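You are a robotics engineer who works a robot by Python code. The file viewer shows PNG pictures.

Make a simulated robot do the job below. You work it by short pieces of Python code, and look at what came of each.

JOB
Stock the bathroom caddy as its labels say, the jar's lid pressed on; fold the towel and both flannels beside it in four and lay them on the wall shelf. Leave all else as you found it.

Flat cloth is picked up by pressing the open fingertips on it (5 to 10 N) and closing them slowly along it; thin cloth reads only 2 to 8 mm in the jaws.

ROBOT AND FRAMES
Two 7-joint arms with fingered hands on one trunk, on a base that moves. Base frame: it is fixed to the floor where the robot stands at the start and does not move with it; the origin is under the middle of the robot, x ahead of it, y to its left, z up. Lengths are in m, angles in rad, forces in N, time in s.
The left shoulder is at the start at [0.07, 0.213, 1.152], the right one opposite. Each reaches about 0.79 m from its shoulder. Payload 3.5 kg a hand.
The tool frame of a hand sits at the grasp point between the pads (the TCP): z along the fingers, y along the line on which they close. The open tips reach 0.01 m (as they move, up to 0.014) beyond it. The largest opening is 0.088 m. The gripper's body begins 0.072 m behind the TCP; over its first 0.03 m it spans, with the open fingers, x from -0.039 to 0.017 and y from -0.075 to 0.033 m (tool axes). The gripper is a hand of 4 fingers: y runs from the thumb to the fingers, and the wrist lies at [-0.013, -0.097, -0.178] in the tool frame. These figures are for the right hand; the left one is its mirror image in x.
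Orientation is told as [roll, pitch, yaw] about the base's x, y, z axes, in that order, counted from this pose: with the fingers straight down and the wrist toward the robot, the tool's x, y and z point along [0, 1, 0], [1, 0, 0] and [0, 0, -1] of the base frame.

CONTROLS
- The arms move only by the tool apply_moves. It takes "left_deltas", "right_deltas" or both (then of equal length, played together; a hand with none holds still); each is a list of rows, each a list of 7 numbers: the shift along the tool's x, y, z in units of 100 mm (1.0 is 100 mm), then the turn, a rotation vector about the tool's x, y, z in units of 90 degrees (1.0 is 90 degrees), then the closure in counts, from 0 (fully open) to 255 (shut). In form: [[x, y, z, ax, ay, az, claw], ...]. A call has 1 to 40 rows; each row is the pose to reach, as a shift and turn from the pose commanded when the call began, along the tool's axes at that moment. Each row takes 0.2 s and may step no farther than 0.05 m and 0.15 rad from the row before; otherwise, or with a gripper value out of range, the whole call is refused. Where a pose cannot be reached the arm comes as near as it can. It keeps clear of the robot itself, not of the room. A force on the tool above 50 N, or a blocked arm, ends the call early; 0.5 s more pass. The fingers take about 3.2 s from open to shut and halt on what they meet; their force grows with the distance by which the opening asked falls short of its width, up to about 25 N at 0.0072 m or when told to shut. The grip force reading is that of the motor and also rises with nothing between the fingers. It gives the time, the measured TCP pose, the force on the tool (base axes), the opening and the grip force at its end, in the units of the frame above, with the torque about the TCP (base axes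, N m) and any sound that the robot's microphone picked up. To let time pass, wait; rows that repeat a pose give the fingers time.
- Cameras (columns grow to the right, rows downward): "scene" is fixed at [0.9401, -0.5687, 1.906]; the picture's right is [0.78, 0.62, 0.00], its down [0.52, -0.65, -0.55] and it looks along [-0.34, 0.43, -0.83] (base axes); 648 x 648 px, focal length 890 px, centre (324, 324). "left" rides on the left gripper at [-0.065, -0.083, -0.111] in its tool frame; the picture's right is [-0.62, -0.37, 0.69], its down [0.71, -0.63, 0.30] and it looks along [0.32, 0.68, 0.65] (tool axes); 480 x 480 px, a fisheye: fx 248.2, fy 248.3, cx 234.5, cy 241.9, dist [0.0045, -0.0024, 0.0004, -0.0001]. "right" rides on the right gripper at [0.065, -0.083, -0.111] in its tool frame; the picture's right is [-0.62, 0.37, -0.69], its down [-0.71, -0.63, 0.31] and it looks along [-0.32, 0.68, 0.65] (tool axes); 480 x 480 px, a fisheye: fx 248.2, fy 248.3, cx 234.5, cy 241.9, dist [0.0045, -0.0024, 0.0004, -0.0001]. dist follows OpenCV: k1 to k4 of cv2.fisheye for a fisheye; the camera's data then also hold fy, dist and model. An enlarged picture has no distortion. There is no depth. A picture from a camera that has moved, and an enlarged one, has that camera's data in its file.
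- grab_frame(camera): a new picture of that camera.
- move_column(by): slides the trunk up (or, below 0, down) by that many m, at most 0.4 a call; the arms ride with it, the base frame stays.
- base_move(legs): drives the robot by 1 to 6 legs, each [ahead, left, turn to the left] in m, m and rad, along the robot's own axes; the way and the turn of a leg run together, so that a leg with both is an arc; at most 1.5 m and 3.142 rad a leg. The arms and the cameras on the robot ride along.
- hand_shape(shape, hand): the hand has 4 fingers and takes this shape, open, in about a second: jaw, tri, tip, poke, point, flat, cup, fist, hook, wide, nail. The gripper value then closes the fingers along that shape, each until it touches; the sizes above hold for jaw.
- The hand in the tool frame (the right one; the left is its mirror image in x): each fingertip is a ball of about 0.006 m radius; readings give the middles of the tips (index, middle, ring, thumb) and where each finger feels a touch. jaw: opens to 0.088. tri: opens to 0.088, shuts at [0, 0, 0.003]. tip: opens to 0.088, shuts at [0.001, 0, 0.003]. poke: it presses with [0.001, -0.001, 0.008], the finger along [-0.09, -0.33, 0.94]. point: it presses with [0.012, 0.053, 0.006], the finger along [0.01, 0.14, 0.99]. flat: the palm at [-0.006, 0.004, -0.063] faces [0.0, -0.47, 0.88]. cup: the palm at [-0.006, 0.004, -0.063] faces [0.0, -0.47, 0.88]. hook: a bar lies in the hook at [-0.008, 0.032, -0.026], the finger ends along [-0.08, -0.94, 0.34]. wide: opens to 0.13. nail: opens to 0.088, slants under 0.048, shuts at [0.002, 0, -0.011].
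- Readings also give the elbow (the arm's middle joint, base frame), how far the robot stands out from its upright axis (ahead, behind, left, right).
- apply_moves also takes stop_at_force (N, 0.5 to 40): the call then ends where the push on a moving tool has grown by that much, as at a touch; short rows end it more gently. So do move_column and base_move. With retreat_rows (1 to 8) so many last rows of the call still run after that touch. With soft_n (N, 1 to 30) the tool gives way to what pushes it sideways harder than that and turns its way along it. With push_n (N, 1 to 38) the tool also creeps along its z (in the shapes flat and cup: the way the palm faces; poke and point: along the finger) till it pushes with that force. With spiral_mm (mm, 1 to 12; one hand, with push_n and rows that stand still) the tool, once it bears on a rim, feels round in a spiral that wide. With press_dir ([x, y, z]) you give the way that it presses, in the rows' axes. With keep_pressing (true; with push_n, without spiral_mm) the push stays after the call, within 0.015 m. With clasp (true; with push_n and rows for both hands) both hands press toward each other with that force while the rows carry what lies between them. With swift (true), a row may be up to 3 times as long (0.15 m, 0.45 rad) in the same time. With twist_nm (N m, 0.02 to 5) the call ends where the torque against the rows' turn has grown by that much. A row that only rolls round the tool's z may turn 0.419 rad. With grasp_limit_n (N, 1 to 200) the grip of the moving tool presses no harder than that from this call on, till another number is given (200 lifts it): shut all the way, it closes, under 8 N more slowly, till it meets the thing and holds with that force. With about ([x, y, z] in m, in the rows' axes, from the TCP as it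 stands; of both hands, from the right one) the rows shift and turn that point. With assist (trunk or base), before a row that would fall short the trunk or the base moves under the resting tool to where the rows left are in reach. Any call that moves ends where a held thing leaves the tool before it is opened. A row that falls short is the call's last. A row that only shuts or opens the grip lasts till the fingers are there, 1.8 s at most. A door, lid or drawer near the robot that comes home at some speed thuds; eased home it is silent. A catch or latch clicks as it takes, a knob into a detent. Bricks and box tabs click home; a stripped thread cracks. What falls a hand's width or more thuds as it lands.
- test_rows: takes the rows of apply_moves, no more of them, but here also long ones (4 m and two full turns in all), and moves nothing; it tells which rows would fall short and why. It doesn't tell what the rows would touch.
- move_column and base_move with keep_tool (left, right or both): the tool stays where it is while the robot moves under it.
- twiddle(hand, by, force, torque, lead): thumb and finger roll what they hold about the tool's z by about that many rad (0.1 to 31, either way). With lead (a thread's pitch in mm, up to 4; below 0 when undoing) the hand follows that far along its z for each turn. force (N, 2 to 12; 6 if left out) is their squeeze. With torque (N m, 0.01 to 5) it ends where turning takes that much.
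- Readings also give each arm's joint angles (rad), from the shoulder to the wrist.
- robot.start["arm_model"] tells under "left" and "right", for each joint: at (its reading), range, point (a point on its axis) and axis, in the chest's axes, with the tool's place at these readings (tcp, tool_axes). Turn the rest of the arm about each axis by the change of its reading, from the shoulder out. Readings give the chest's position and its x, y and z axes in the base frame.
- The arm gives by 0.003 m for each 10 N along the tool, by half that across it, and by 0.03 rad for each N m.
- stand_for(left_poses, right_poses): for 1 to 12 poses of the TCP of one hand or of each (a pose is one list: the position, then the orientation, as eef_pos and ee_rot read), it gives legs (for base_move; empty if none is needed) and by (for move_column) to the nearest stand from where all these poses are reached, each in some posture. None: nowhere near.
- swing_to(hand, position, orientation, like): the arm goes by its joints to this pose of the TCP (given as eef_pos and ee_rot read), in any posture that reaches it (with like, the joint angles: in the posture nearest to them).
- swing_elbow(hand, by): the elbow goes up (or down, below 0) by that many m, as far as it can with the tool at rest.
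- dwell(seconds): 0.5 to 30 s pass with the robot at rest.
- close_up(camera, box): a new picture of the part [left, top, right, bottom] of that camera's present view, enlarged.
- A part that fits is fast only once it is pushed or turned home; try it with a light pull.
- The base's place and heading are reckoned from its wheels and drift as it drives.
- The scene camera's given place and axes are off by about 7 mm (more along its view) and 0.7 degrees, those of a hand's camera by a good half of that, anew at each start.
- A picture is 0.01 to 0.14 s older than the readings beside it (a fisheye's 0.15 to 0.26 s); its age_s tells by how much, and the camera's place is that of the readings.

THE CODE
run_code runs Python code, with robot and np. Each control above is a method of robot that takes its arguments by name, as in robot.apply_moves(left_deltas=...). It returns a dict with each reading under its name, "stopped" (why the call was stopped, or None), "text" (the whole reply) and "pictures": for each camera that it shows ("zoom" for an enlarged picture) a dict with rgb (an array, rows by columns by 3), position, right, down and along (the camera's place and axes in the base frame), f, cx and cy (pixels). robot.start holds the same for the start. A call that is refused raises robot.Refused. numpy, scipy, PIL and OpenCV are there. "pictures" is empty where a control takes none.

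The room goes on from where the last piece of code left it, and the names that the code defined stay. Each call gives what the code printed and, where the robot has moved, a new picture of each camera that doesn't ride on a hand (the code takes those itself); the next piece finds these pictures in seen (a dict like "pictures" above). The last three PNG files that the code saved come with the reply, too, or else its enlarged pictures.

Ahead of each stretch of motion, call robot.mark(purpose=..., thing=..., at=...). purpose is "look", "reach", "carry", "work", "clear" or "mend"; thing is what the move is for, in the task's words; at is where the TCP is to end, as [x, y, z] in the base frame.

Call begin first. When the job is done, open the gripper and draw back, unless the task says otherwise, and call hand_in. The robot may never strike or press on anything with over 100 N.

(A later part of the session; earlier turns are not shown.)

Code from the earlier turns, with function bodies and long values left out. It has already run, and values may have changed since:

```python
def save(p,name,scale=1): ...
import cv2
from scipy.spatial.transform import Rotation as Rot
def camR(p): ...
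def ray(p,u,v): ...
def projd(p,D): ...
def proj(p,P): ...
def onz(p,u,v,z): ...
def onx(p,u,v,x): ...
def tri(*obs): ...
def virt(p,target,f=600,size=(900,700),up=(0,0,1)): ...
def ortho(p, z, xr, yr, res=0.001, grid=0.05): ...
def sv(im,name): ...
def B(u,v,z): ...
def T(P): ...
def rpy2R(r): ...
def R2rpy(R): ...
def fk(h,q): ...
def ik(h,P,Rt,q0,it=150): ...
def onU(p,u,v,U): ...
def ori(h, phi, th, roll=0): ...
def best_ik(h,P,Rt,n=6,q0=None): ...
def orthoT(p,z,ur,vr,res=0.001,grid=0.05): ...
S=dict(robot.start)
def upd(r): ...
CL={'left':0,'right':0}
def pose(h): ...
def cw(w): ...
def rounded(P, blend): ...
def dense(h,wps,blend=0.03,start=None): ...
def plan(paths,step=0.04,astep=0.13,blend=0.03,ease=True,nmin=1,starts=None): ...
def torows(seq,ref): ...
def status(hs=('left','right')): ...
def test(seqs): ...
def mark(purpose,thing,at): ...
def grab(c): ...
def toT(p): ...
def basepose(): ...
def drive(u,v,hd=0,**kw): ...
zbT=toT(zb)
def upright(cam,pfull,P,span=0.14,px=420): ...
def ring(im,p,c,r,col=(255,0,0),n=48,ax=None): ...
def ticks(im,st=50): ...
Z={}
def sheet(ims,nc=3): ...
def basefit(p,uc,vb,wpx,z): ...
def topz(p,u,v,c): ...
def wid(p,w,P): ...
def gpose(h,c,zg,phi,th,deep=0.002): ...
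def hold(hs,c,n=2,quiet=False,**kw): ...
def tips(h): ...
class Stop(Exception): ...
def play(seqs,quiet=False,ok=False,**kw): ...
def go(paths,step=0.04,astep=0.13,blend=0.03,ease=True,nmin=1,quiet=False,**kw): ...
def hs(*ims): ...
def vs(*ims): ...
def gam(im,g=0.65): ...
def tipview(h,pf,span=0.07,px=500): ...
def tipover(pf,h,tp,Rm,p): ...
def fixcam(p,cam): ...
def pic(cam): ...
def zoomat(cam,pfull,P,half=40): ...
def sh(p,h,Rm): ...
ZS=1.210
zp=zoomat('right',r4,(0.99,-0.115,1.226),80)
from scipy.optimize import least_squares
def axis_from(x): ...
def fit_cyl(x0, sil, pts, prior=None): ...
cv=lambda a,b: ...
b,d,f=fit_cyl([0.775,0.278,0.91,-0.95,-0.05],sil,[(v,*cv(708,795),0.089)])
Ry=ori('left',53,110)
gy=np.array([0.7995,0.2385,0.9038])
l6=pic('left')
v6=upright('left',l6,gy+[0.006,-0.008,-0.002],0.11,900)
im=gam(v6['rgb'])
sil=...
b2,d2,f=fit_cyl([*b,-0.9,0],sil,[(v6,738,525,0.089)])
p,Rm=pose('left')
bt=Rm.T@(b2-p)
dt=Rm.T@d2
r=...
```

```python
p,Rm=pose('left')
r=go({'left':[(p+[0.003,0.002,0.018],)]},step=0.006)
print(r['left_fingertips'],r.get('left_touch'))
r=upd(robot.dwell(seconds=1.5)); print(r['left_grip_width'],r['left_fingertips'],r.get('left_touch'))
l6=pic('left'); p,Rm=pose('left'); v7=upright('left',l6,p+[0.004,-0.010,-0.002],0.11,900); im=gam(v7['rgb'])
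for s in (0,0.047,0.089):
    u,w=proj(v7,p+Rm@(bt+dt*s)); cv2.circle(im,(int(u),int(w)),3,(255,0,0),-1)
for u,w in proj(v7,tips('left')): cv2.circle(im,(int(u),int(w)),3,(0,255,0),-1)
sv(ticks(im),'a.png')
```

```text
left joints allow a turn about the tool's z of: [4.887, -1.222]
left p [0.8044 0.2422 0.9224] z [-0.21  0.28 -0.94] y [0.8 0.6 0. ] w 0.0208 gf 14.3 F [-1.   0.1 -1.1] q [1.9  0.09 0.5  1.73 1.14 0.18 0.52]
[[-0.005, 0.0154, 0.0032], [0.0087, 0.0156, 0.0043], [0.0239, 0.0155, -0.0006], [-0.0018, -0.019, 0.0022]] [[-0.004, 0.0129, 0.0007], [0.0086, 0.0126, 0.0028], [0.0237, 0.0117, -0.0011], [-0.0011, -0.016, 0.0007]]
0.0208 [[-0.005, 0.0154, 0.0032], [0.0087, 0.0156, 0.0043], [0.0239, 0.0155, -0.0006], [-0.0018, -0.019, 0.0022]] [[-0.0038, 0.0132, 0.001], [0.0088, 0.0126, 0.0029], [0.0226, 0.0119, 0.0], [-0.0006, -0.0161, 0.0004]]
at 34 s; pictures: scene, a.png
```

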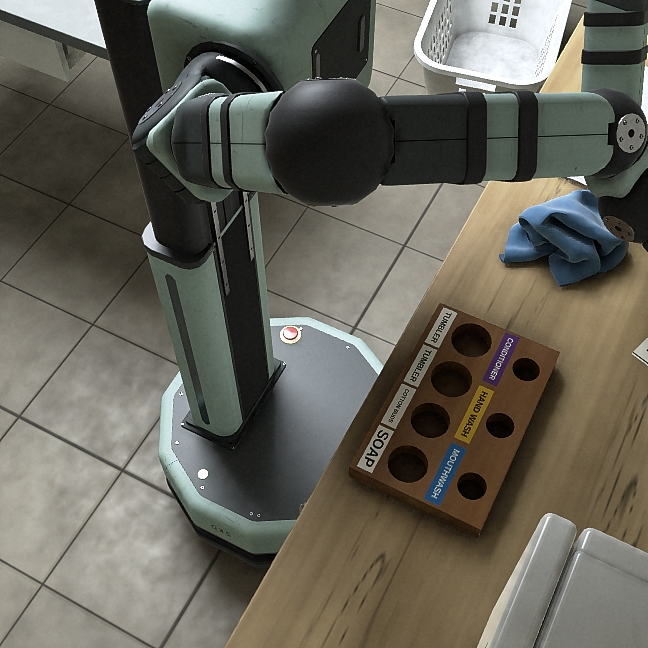

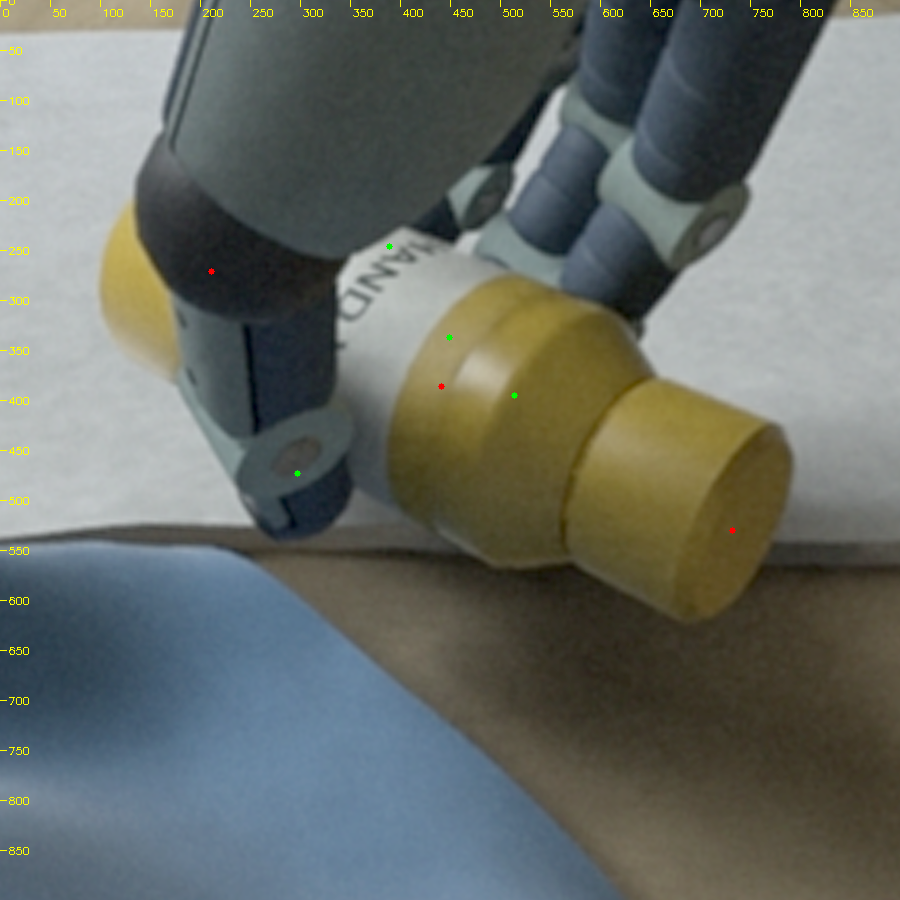

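```python
def level(Rm,dt,target=(0,0,1)):
    a=Rm@dt; t=np.array(target,float); ax=np.cross(a,t); s=np.linalg.norm(ax)
    return Rm if s<1e-9 else Rot.from_rotvec(ax/s*np.arctan2(s,a@t)).as_matrix()@Rm
Rp=level(ori('left',55,20),dt); hole=np.array([0.766,-0.194,0.94]); pp=hole-Rp@bt
mark('carry','hand wash bottle',pp)
p,Rm=pose('left')
sq=plan({'left':[(p+[0,0,0.08],ori('left',53,100)),((0.78,0.03,1.06),ori('left',55,50)),(pp+[0,0.01,0.04],Rp),(pp,)]},blend=0.05,step=0.035,astep=0.12); t=test(sq)
if 'every row' in t['text']:
    play(sq)
    l8=pic('left'); s8=pic('scene')
    Z['h']=upright('left',l8,[0.766,-0.194,0.965],0.17,700); Z['s']=upright('scene',s8,[0.778,-0.19,0.975],0.17,700)
    sv(hs(*[ticks(gam(Z[k]['rgb'])) for k in('h','s')]),'a.png'); save(l8,'b.png',2)
```

```text
20 rows: left hand would fall short: row 15, 16, 17, 18, 19, 20 (row 15: the arm would meet the robot's body; short by 0.033 m and 0.087 rad; another posture of the arm reaches the last pose; with assist the robot looks for a place from which the rows are in reach)
left fingertips at the last pose, as now bent (base frame): [[0.804, -0.044, 0.988], [0.803, -0.04, 0.975], [0.797, -0.033, 0.962], [0.78, -0.067, 0.983]]
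at 34 s; pictures: scene
```

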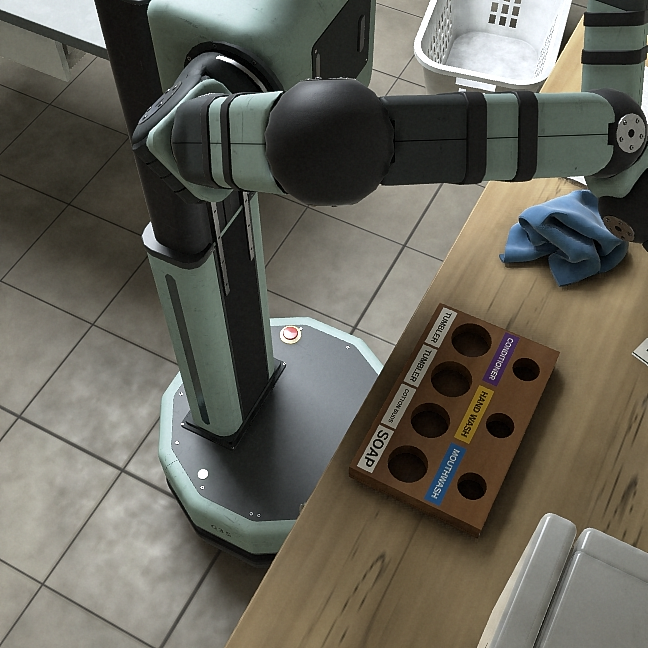

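```python
for phi in (68,80,90):
    Rp=level(ori('left',phi,20),dt); pp=hole-Rp@bt
    sq=plan({'left':[(p+[0,0,0.08],ori('left',55,100)),((0.79,0.03,1.06),ori('left',(phi+55)/2+5,50)),(pp+[0,0.01,0.04],Rp),(pp,),(pp-[0,0,0.04],)]},blend=0.05,step=0.035,astep=0.12); print(phi); t=test(sq)
```

```text
68
21 rows: every row is in reach
left fingertips at the last pose, as now bent (base frame): [[0.805, -0.047, 0.948], [0.805, -0.043, 0.935], [0.801, -0.035, 0.922], [0.776, -0.064, 0.943]]
80
21 rows: every row is in reach
left fingertips at the last pose, as now bent (base frame): [[0.805, -0.05, 0.948], [0.806, -0.046, 0.935], [0.803, -0.037, 0.922], [0.773, -0.061, 0.943]]
90
22 rows: every row is in reach
left fingertips at the last pose, as now bent (base frame): [[0.805, -0.053, 0.948], [0.806, -0.049, 0.935], [0.805, -0.04, 0.922], [0.771, -0.058, 0.943]]
at 34 s; pictures: scene
```

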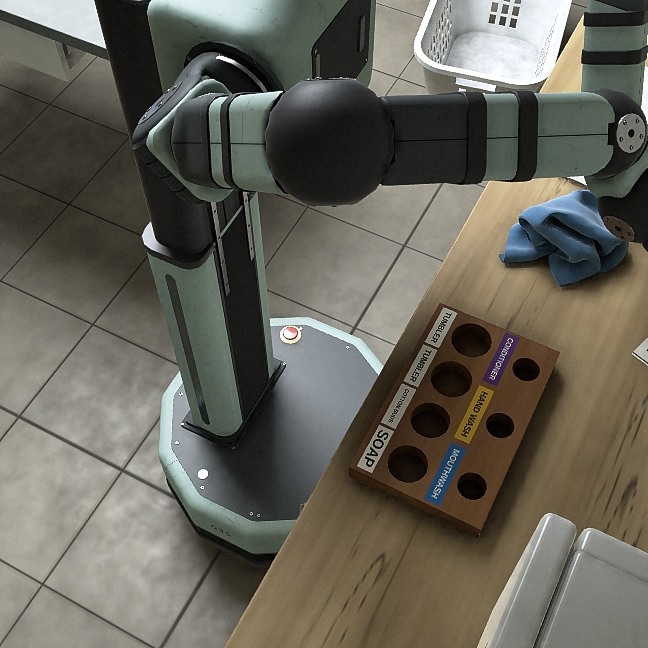

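```python
phi=72
Rp=level(ori('left',phi,20),dt); pp=hole-Rp@bt
mark('carry','hand wash bottle',pp)
sq=plan({'left':[(p+[0,0,0.08],ori('left',55,100)),((0.79,0.03,1.06),ori('left',68,50)),(pp+[0,0.01,0.04],Rp),(pp,)]},blend=0.05,step=0.035,astep=0.12)
play(sq)
l8=pic('left'); s8=pic('scene')
Z['h']=upright('left',l8,[0.766,-0.194,0.965],0.17,700); Z['s']=upright('scene',s8,[0.778,-0.19,0.975],0.17,700)
sv(hs(*[ticks(gam(Z[k]['rgb'])) for k in('h','s')]),'a.png'); save(l8,'b.png',2)
```

```text
left joints allow a turn about the tool's z of: [0.0, -4.363]
left p [ 0.7668 -0.1976  0.9836] z [ 0.32 -0.89 -0.33] y [0.95 0.31 0.07] w 0.0208 gf 14.0 F [ 3.4 -1.7  4. ] q [ 1.71 -0.36  0.58  1.75  0.03  1.35  0.8 ]
at 39 s; pictures: scene, a.png, b.png
```

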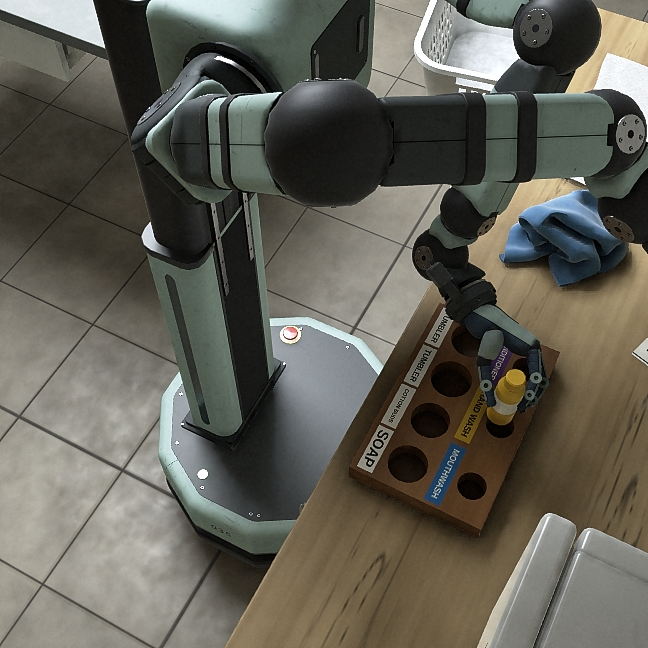

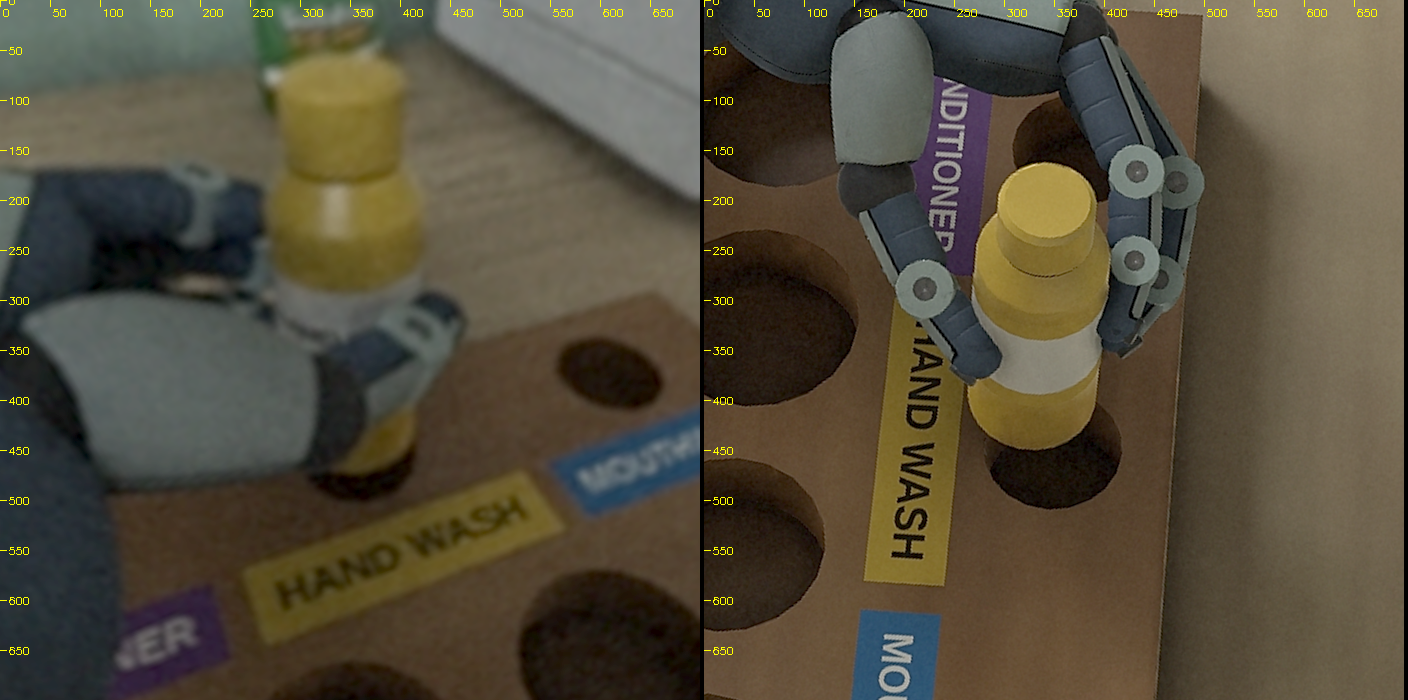

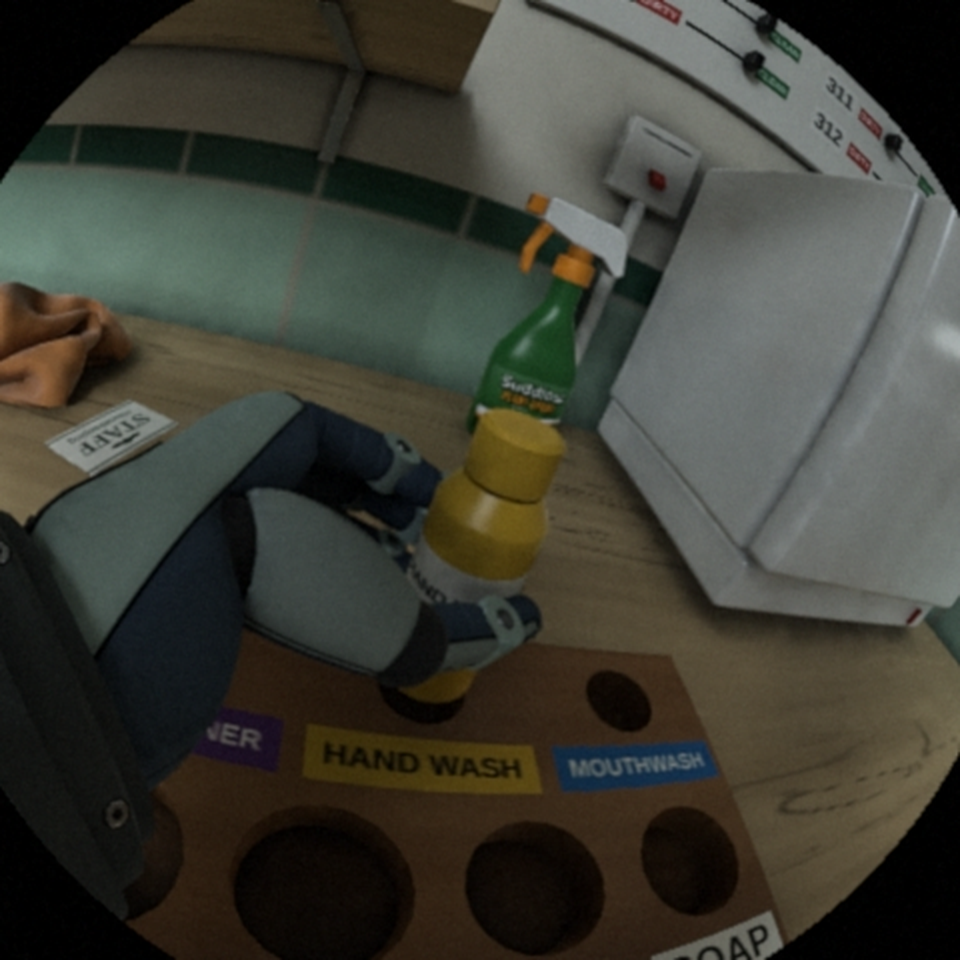

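```python
ZC=0.927
HOLE={'cond':(0.7778,-0.1005),'hand':(0.7774,-0.1905),'mouth':(0.7774,-0.2807),'t1':(0.699,-0.0916),'t2':(0.699,-0.1577),'jar':(0.6988,-0.2236),'soap':(0.6987,-0.2896)}
UR,VR,RES=(0.6,0.85),(-0.35,-0.02),0.0004
REF=ortho(zbT,ZC,UR,VR,RES,0)
sift=cv2.SIFT_create(contrastThreshold=0.01)
def gray(im): return cv2.normalize(cv2.GaussianBlur(cv2.cvtColor(im,cv2.COLOR_RGB2GRAY),(0,0),1.2),None,0,255,cv2.NORM_MINMAX)
def px2w(q): q=np.asarray(q); return np.stack([UR[1]-q[:,1]*RES,VR[1]-q[:,0]*RES,np.full(len(q),ZC)],1)
def moved(p,t,yaw):
    q=dict(p); Rz=Rot.from_euler('z',yaw).as_matrix(); q['position']=p['position']+t
    for k in('right','down','along'): q[k]=Rz@p[k]
    return q
def register(p,t0=(0.011,0.004,0.008),yaw0=0.0,its=3):
    x=np.r_[t0,yaw0]; G0=gray(REF).astype(np.float32)
    pts=cv2.goodFeaturesToTrack(G0,250,0.03,10).reshape(-1,2); W=px2w(pts)
    pts=pts[(W[:,0]>0.64)&(W[:,0]<0.80)&(W[:,1]<-0.057)&(W[:,1]>-0.324)]
    for it in range(its):
        q=moved(p,x[:3],x[3]); G=gray(ortho(q,ZC,UR,VR,RES,0)).astype(np.float32); A=[];Bm=[]; w=26; sr=30 if it==0 else 8
        for u,v in pts.astype(int):
            if min(u,v)<w+sr or u>G.shape[1]-w-sr-1 or v>G.shape[0]-w-sr-1: continue
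            c=cv2.matchTemplate(G[v-w-sr:v+w+sr+1,u-w-sr:u+w+sr+1],G0[v-w:v+w+1,u-w:u+w+1],cv2.TM_CCOEFF_NORMED)
            _,m,_,l=cv2.minMaxLoc(c)
            if m>0.8 and 0<l[0]<2*sr and 0<l[1]<2*sr:
                sub=lambda a,b,c_:0.5*(a-c_)/(a-2*b+c_-1e-9)
                A.append((u,v)); Bm.append((u+l[0]-sr+sub(*c[l[1],l[0]-1:l[0]+2]),v+l[1]-sr+sub(*c[l[1]-1:l[1]+2,l[0]])))
        WA=px2w(A); uv=proj(q,px2w(Bm))
        o=least_squares(lambda y:(proj(moved(p,y[:3],y[3]),WA)-uv).ravel()*248/p['f'],x,loss='cauchy',f_scale=0.7); x=o.x
    print('registered',len(A),x,'med res',np.median(np.abs(o.fun)).round(2)); return x
xr=register(l8)
def fit_rev(x0,sil,pts,rims,prior=None):
    def res(x):
        b=x[:3]; d=np.array([x[3],x[4],1.]); d/=np.linalg.norm(d); out=[]
        for p,u,w,r in sil:
            e=ray(p,u,w); n=np.cross(e,d); n/=np.linalg.norm(n); dist=abs(n@(b-p['position']))
            if callable(r): r=r(np.linalg.lstsq(np.stack([d,-e],1),p['position']-b,rcond=None)[0][0])
            out.append(dist-r)
        for p,u,w,s in pts:
            e=ray(p,u,w); q=b+d*s-p['position']; out+=list(q-e*(e@q))
        for p,u,w,s,r in rims:
            e=ray(p,u,w); c=b+d*s; a=np.linspace(0,2*np.pi,360); e1=np.cross(d,[0,1,0]); e1/=np.linalg.norm(e1); e2=np.cross(d,e1)
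            Q=p['position']+e*((c-p['position'])@d)/(e@d); rad=Q-c; n=np.linalg.norm(rad); tg=np.cross(d,rad/n); m=np.cross(tg,e); m/=np.linalg.norm(m)
            out.append((n-r)*abs(m@rad/n))
        if prior: out+=list(prior(b,d))
        return np.array(out)*1000
    o=least_squares(res,np.array(x0,float)); d=np.array([o.x[3],o.x[4],1.]); return o.x[:3],d/np.linalg.norm(d),o.fun
H=moved(Z['h'],xr[:3],xr[3]); Sv=Z['s']
sil=[(H,*q,0.0117) for q in [(278,100),(281,160),(405,95),(400,160)]]+[(H,*q,0.0161) for q in [(265,215),(426,215),(416,435)]]+[(Sv,*q,0.0161) for q in [(271,290),(265,390),(404,280),(395,405)]]
bb,dd,f=fit_rev([0.775,-0.19,0.945,0,0],sil,[(H,341,79,0.089),(Sv,341,201,0.089)],[(H,362,475,0,0.0155),(Sv,327,449,0,0.0155)])
print(bb,dd,f.round(1)); print('to hole',np.array([*HOLE['hand'],ZC])-bb)
def wire(p,b,d,prof,col=(255,0,0)):
    im=gam(p['rgb']); e1=np.cross(d,[0,1,0]); e1/=np.linalg.norm(e1); e2=np.cross(d,e1); a=np.linspace(0,2*np.pi,40,endpoint=False)[:,None]
    for s,r in prof:
        for u,w in proj(p,b+d*s+r*(np.cos(a)*e1+np.sin(a)*e2)): cv2.circle(im,(int(round(u)),int(round(w))),1,col,-1)
    return im
BOT=[(0,0.0158),(0.06,0.0161),(0.089,0.0117)]
ims=[]
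for P_ in (H,Sv):
    im=wire(P_,bb,dd,BOT); ring(im,P_,[*HOLE['hand'],ZC],0.01725,(0,255,0)); ims.append(ticks(im))
sv(hs(*ims),'a.png')
```

```text
registered 62 [ 0.0089  0.0075  0.006  -0.0035] med res 0.08
[ 0.7724 -0.1869  0.946 ] [0.0386 0.017  0.9991] [-0.5  0.1 -0.1 -0.8 -0.   0.3  0.6 -0.6 -0.2 -0.1  0.6 -0.   0.3 -0.4
  0.3 -0.1 -0.1  1.1 -0.4]
to hole [ 0.005  -0.0036 -0.019 ]
at 39 s; pictures: a.png
```

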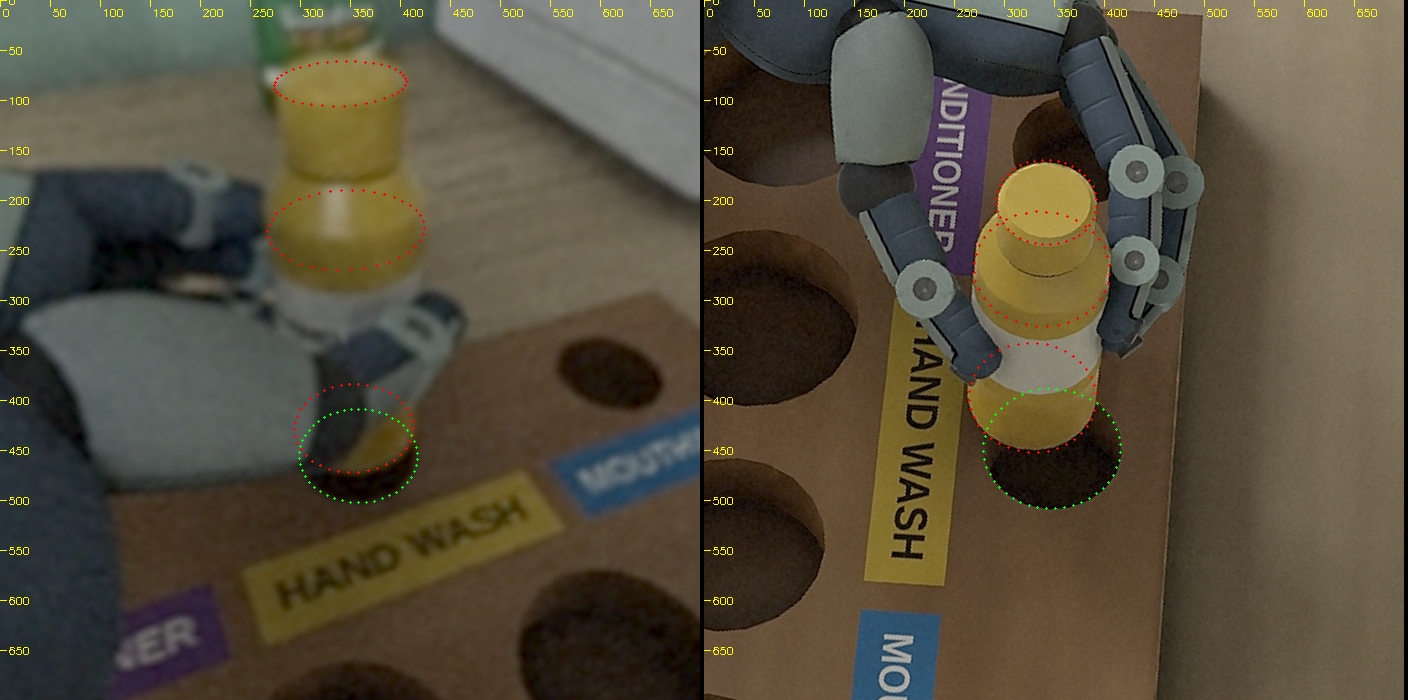

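```python
def correct(h,bb,dd,xr,hole,dz):
    p,Rm=pose(h); br=bb-xr[:3]; bl=Rm.T@(br-p); dl=Rm.T@dd
    Rn=level(Rm,dl); tgt=np.array([hole[0],hole[1],ZC+dz])-xr[:3]
    return tgt-Rn@bl,Rn,bl,dl
pn,Rn,bl,dl=correct('left',bb,dd,xr,HOLE['hand'],0.006); print(pn,bl,dl)
mark('carry','hand wash bottle',pn-[0,0,0.02])
go({'left':[(pn,Rn)]},step=0.01,nmin=2,quiet=True)
r=go({'left':[(pn-[0,0,0.020],Rn)]},step=0.004,stop_at_force=4)
l8=pic('left'); s8=pic('scene')
Z['h']=upright('left',l8,[0.766,-0.194,0.95],0.15,600); Z['s']=upright('scene',s8,[0.778,-0.19,0.955],0.15,600)
sv(hs(*[ticks(gam(Z[k]['rgb'])) for k in('h','s')]),'a.png')
```

```text
[ 0.7701 -0.202   0.9706] [ 0.0423 -0.0054  0.0104] [-0.9367  0.1167 -0.3302]
left joints allow a turn about the tool's z of: [0.0, -4.538]
left joints allow a turn about the tool's z of: [0.0, -4.538]
left p [ 0.7697 -0.2022  0.9516] z [ 0.33 -0.88 -0.34] y [0.95 0.31 0.11] w 0.0208 gf 13.7 F [ 3.9 -1.6  3.9] q [ 1.61 -0.42  0.48  1.62 -0.08  1.36  0.7 ]
at 42 s; pictures: scene, a.png
```

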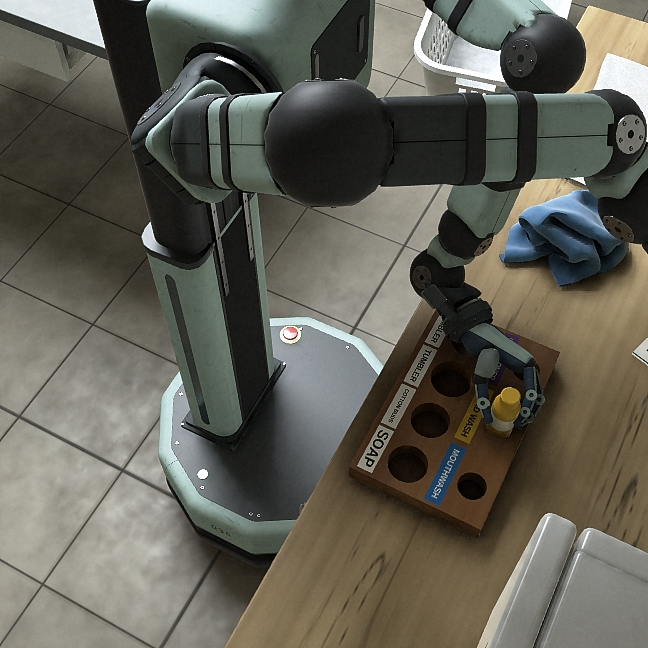

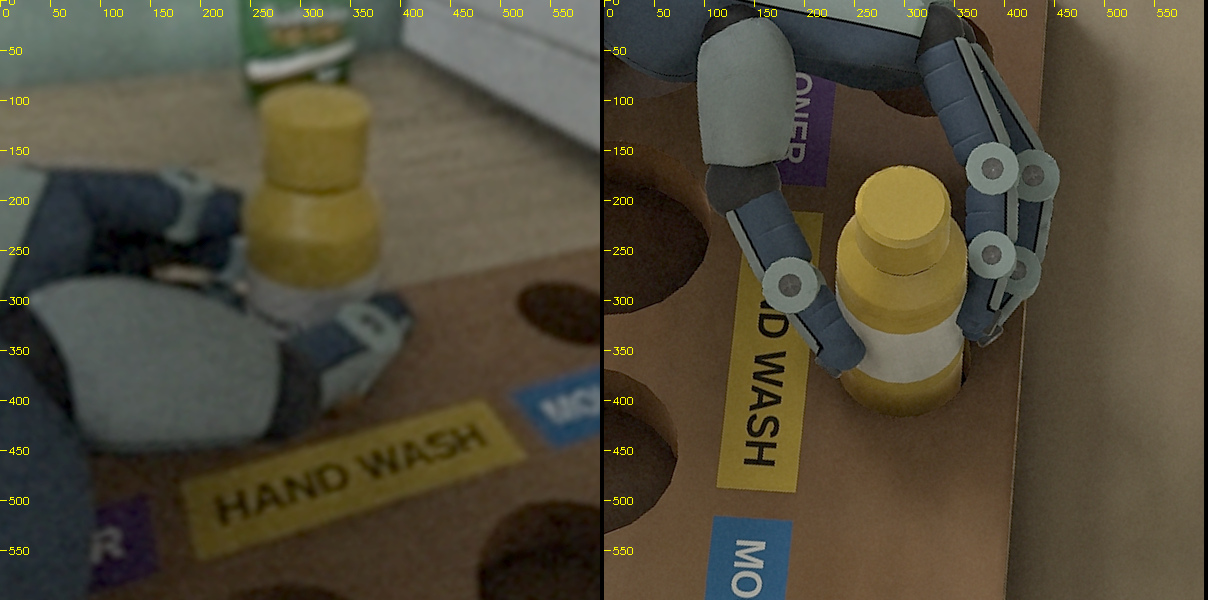

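```python
p,Rm=pose('left'); mark('clear','hand wash bottle',(0.76,0.0,1.15))
hold('left',cw(0.052),1)
a=Rm[:,2].copy(); a[2]=0; a/=np.linalg.norm(a)
sq=plan({'left':[(p-a*0.04+[0,0,0.012],),((0.76,-0.08,1.07),ori('left',80,40)),((0.80,0.05,1.25),ori('left',100,75))],'right':[((0.80,-0.315,1.33),ori('right',25,20),cw(0.056))]},blend=0.03); t=test(sq)
if 'every row' in t['text']:
    play(sq); drive(0.318,-0.12,-0.003)
    s8=pic('scene'); sv(gam(upright('scene',s8,[0.74,-0.19,0.955],0.3,700)['rgb']),'a.png')
    Rpk=ori('left',127,110); gp=np.array([0.980,-0.1195,1.226])
    sq=plan({'left':[((0.87,-0.09,1.32),ori('left',118,98)),(gp-Rpk[:,2]*0.06,Rpk),(gp,)]},blend=0.04); t=test(sq)
```

```text
left p [ 0.7698 -0.2022  0.9519] z [ 0.33 -0.88 -0.34] y [0.94 0.31 0.11] w 0.0522 gf 0.0 F [ 3.6 -1.7  4.6] q [ 1.61 -0.42  0.48  1.62 -0.08  1.36  0.71]
13 rows: every row is in reach
left fingertips at the last pose, as now bent (base frame): [[0.806, 0.193, 1.247], [0.805, 0.206, 1.243], [0.806, 0.222, 1.243], [0.741, 0.197, 1.246]]
right fingertips at the last pose, as now bent (base frame): [[0.848, -0.155, 1.334], [0.844, -0.161, 1.32], [0.839, -0.164, 1.308], [0.841, -0.153, 1.329]]
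left joints allow a turn about the tool's z of: [2.094, -1.396]|right joints allow a turn about the tool's z of: [2.793, -0.349]
left p [0.7982 0.05   1.2486] z [-0.04 -0.26 -0.96] y [ 0.99 -0.17  0.01] w 0.0525 gf 0.1 F [ 0.8 -0.8  0.9] q [ 2.87  0.34  0.57  2.02  0.34 -0.3   0.04]
right p [ 0.8    -0.3129  1.3296] z [ 0.85  0.4  -0.34] y [ 0.42 -0.91 -0.  ] w 0.0544 gf 0.0 F [-0.9 -0.3 -2.8] q [2.96 1.09 0.82 2.45 1.32 0.52 1.19]
base [ 0.3194 -0.1201 -0.004 ] None
10 rows: every row is in reach
left fingertips at the last pose, as now bent (base frame): [[1.012, 0.049, 1.221], [1.017, 0.062, 1.226], [1.024, 0.073, 1.235], [0.957, 0.082, 1.224]]
at 49 s; pictures: scene, a.png
```

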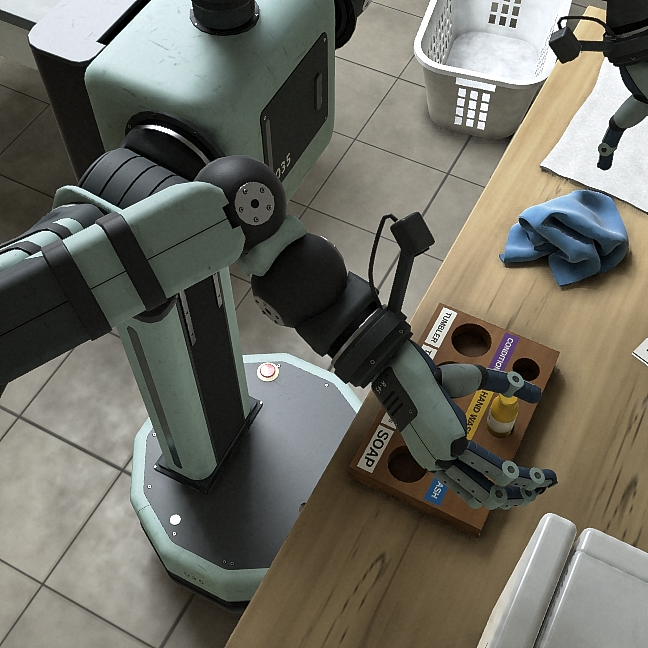

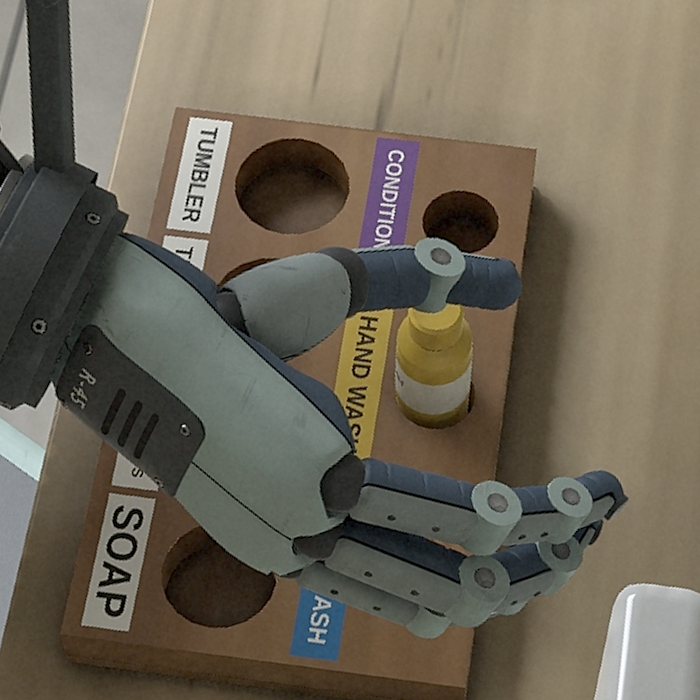

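```python
mark('mend','fallen conditioner bottle',gp)
go({'left':[((0.87,-0.09,1.32),ori('left',118,98)),(gp-Rpk[:,2]*0.055,Rpk)]},blend=0.04)
l9=pic('left'); v9=upright('left',l9,gp,0.14,900); im=gam(v9['rgb'])
c=np.array([-0.605,-0.796,0])
for s in (-0.046,0,0.043):
    u,w=proj(v9,gp+c*s); cv2.circle(im,(int(u),int(w)),3,(255,0,0),-1)
sv(ticks(im),'a.png'); sv(ticks(gam(cv2.resize(zp['rgb'],None,fx=2,fy=2,interpolation=cv2.INTER_CUBIC))),'b.png')
```

```text
left joints allow a turn about the tool's z of: [0.524, 0.0]
left p [ 0.969  -0.1327  1.2782] z [ 0.2   0.27 -0.94] y [ 0.8 -0.6  0. ] w 0.0525 gf 0.0 F [-0.1  0.9 -0.4] q [ 2.46 -0.27  0.38  1.    0.26 -0.69 -0.55]
at 52 s; pictures: scene, a.png, b.png
```

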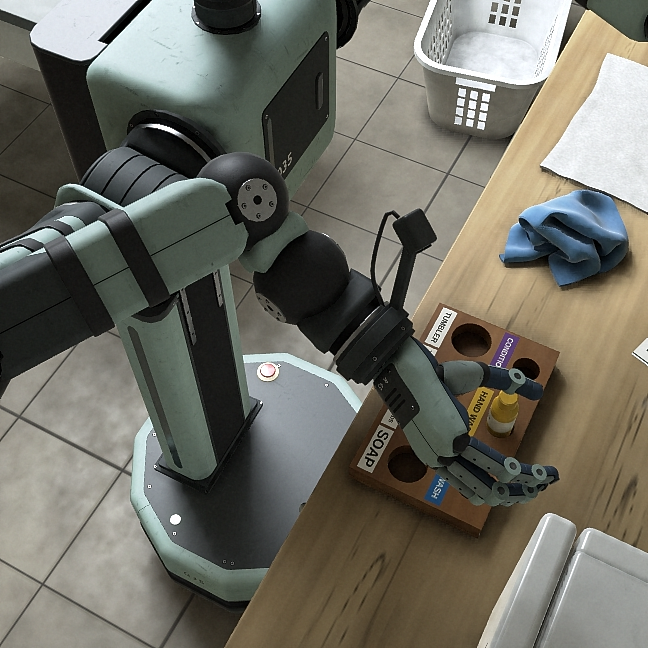

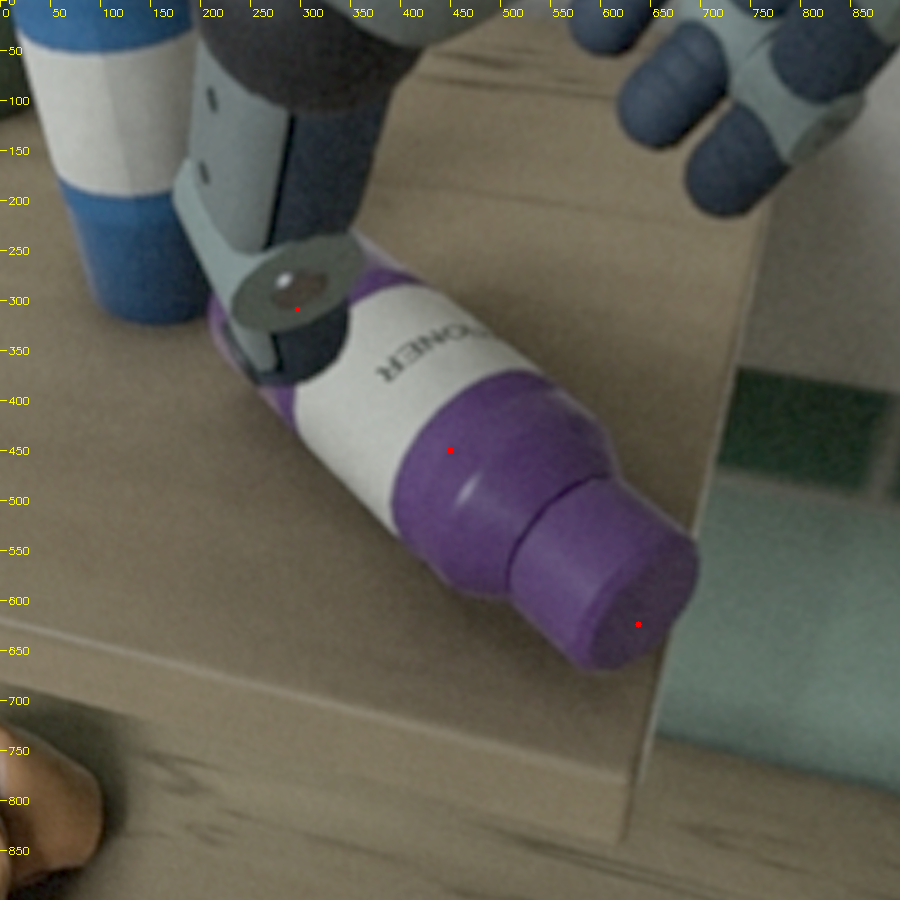

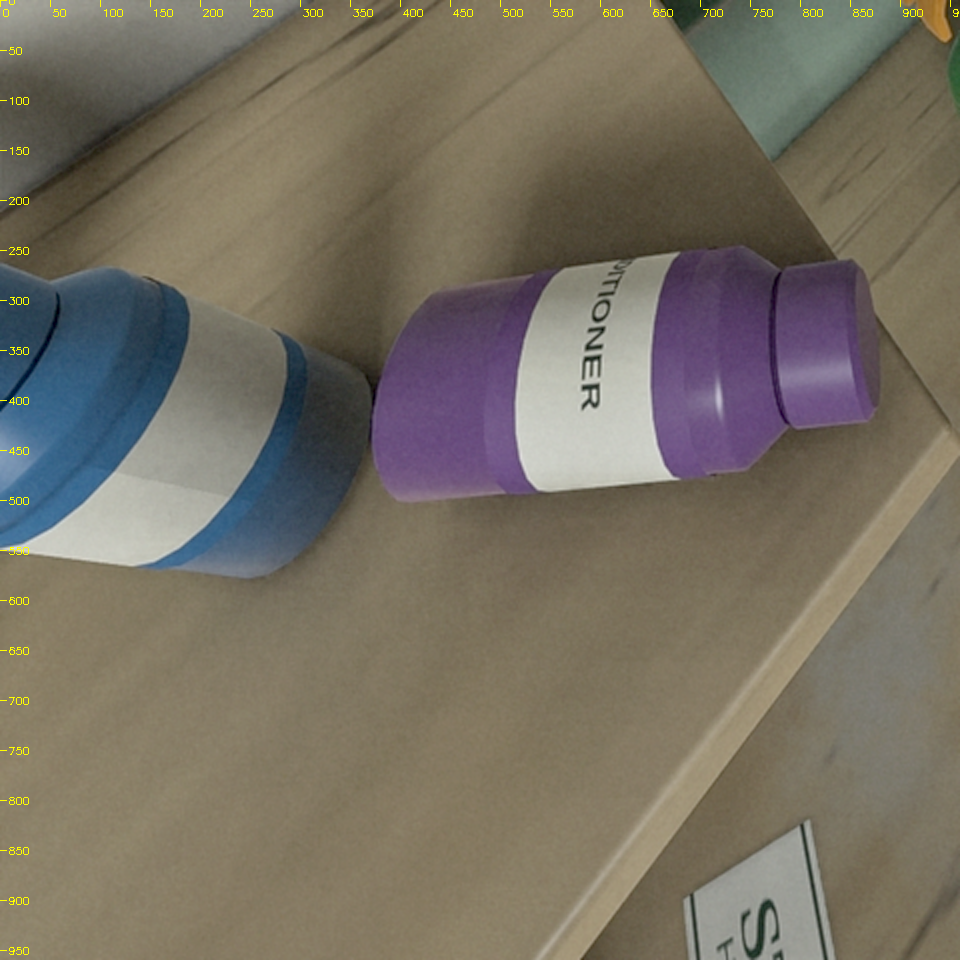

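```python
silL=[(v9,*q,0.0113) for q in [(620,482),(688,531),(520,608),(575,660)]]+[(v9,*q,0.016) for q in [(365,236),(425,284),(540,373),(225,345),(298,430),(397,532)]]
silR=[(zp,a/2,b/2,0.0113) for a,b in [(800,265),(850,260),(805,428),(865,421)]]+[(zp,a/2,b/2,0.016) for a,b in [(450,289),(560,268),(680,251),(420,501),(540,492),(680,479)]]
for nm,sil in (('L',silL),('LR',silL+silR)):
    b,d,f=fit_cyl([1.008,-0.083,1.226,-2.22,0],sil,[(v9,641,609,0.089)],prior=lambda b,d:[d[2]*0.05]); print(nm,b,d,f.round(1),'g',b+d*0.046)
```

```text
L [ 1.0088 -0.0829  1.228 ] [-0.606  -0.7955  0.0031] [-0.1  0.6  0.1 -0.1 -0.2 -0.2  0.1 -0.8  0.4  0.4  0.1 -0.1  0.1  0.2] g [ 0.9809 -0.1195  1.2281]
LR [ 1.007  -0.0828  1.2299] [-0.6034 -0.7974  0.0021] [-0.2  0.5 -0.1 -0.3 -0.3 -0.3 -0.  -1.2 -0.   0.  -0.2 -0.4 -0.1 -0.2
 -1.1 -0.2 -0.1 -0.3 -0.1 -0.1  0.  -0.   0.   0.1] g [ 0.9792 -0.1195  1.23  ]
at 52 s; pictures: none, as the robot has not moved
```

```python
gp=np.array([0.9803,-0.1195,1.2298])+Rpk[:,1]*0.001
go({'left':[(gp,Rpk,cw(0.048))]},step=0.02,quiet=True)
r=hold('left',255,2,grasp_limit_n=14); print(r['left_fingertips'],r.get('left_touch'))
if S['left_grip_width']>0.019:
    r=go({'left':[(gp+[-0.004,-0.004,0.018],)]},step=0.007); print(r['left_fingertips'],r.get('left_touch'))
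l6=pic('left'); p,Rm=pose('left'); v7=upright('left',l6,p+c*0.01,0.11,900); im=gam(v7['rgb'])
for u,w in proj(v7,tips('left')): cv2.circle(im,(int(u),int(w)),3,(0,255,0),-1)
sv(ticks(im),'a.png')
```

```text
left joints allow a turn about the tool's z of: [0.698, 0.0]
left p [ 0.9807 -0.1201  1.2306] z [ 0.21  0.27 -0.94] y [ 0.8  -0.61 -0.  ] w 0.023 gf 14.0 F [-0.2  1.3 -0.1] q [ 2.4  -0.24  0.36  1.07  0.23 -0.56 -0.56]
[[-0.0049, 0.0161, 0.003], [0.0105, 0.0169, 0.0037], [0.0236, 0.0148, 0.0005], [-0.0004, -0.0227, 0.0031]] [[-0.0055, 0.0134, 0.0021], [0.0102, 0.0121, 0.003], [0.0227, 0.0102, 0.0014], [-0.0011, -0.0185, 0.0017]]
left joints allow a turn about the tool's z of: [0.698, 0.0]
left p [ 0.9774 -0.1241  1.2473] z [ 0.21  0.27 -0.94] y [ 0.8  -0.61 -0.  ] w 0.0224 gf 14.1 F [-0.4  0.8 -0.9] q [ 2.42 -0.25  0.37  1.05  0.23 -0.61 -0.56]
[[-0.0049, 0.0161, 0.003], [0.009, 0.0165, 0.0045], [0.0236, 0.0148, 0.0005], [-0.0004, -0.0227, 0.0031]] [[-0.0039, 0.0121, 0.0017], [0.0087, 0.0119, 0.0036], [0.0218, 0.0096, 0.0021], [0.0012, -0.0198, 0.0031]]
at 56 s; pictures: scene, a.png
```

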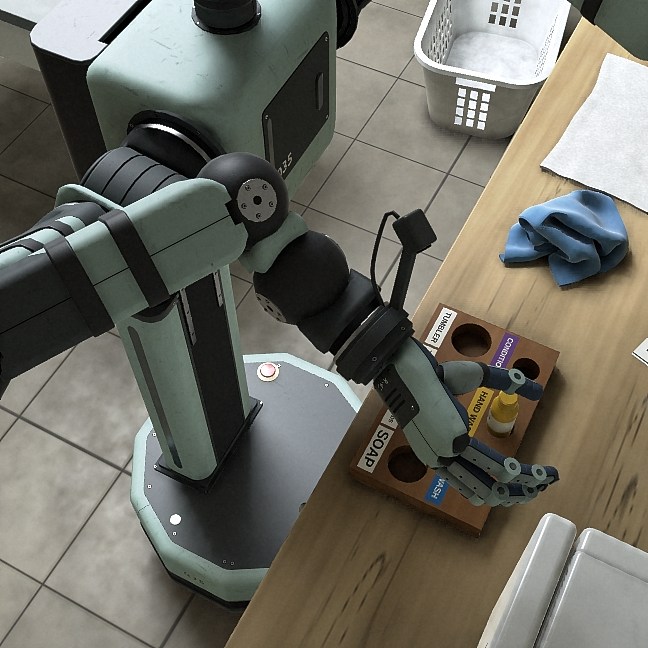

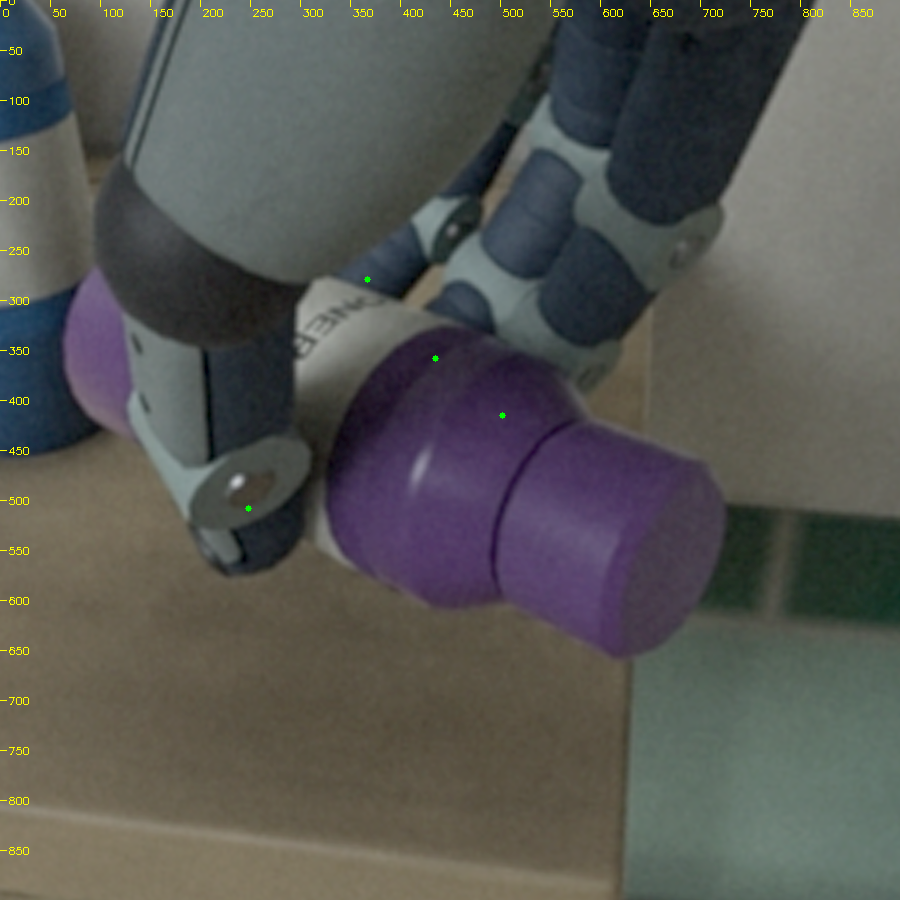

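```python
sil=[(v7,*q,0.0113) for q in [(590,422),(700,458),(510,600),(610,654)]]+[(v7,*q,0.016) for q in [(335,277),(440,317),(510,345),(100,420),(130,438),(320,548),(420,600)]]
p,Rm=pose('left')
b2,d2,f=fit_cyl([*(p-c*0.046),-2.22,0],sil,[(v7,668,560,0.089)]); bt=Rm.T@(b2-p); dt=Rm.T@d2; print(bt,dt,f.round(1))
def delay(h,seq,n0,n):
    p,Rm=pose(h); s=[(p,Rm,CL[h])]*n0+list(seq); return s+[s[-1]]*(n-len(s))
XR=np.array([0.0089,0.0075,0.006])
Rp=level(ori('left',65,20),dt); pp=np.array([*HOLE['cond'],ZC+0.018])-XR-Rp@bt
sl=plan({'left':[((0.85,-0.11,1.275),ori('left',115,100)),((0.79,-0.06,1.15),ori('left',85,55)),(pp+[0,0.005,0.04],Rp),(pp,)]},blend=0.04,step=0.035,astep=0.12)['left']
blu=np.array([1.031,-0.049,0]); gr,Rr,ar=gpose('right',blu,ZS+0.047,35,20,0.0)
sr=plan({'right':[(gr-ar*0.06+[0,0,0.012],Rr,cw(0.056))]})['right']; print(len(sl),len(sr))
sq={'left':sl,'right':delay('right',sr,len(sl)-len(sr),len(sl))}; t=test(sq)
if 'every row' in t['text']:
    mark('carry','conditioner bottle',pp); play(sq)
    l8=pic('left'); s8=pic('scene'); r8=pic('right')
    Z['h']=upright('left',l8,[0.766,-0.105,0.965],0.17,700); Z['s']=upright('scene',s8,[0.778,-0.10,0.975],0.17,700)
    sv(hs(*[ticks(gam(Z[k]['rgb'])) for k in('h','s')]),'a.png')
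    Z['b']=upright('right',r8,[blu[0],blu[1],1.255],0.14,700); sv(ticks(wire(Z['b'],np.array([blu[0],blu[1],ZS]),np.array([0,0,1.]),BOT)),'b.png')
    xr=register(l8)
```

```text
[ 0.0434 -0.007   0.0169] [-0.931   0.0886 -0.3542] [-0.5  0.3 -0.1 -0.   0.2  0.  -0.2 -0.2 -0.   0.4  0.  -0.2  0.1 -0.2]
21 12
21 rows: every row is in reach
left fingertips at the last pose, as now bent (base frame): [[0.794, 0.043, 0.99], [0.792, 0.047, 0.977], [0.787, 0.054, 0.965], [0.763, 0.023, 0.983]]
right fingertips at the last pose, as now bent (base frame): [[1.009, 0.081, 1.273], [1.005, 0.076, 1.259], [1.0, 0.071, 1.248], [0.958, 0.126, 1.269]]
left joints allow a turn about the tool's z of: [3.316, -0.349]|right joints allow a turn about the tool's z of: [3.491, -0.873]
left p [ 0.7724 -0.1072  0.9859] z [ 0.43 -0.83 -0.35] y [0.9  0.42 0.09] w 0.0224 gf 14.1 F [ 3.6 -1.3  4. ] q [ 1.05  0.59  0.92  2.08 -1.29  0.76 -1.23]
right p [ 0.9832 -0.0834  1.2684] z [ 0.77  0.54 -0.34] y [ 0.57 -0.82  0.  ] w 0.0544 gf 0.0 F [-1.4 -0.3 -3.1] q [ 2.26 -0.1   0.97  1.44  1.04  0.53  1.4 ]
registered 64 [0.0101 0.0036 0.0124 0.0058] med res 0.06
at 62 s; pictures: scene, a.png, b.png
```

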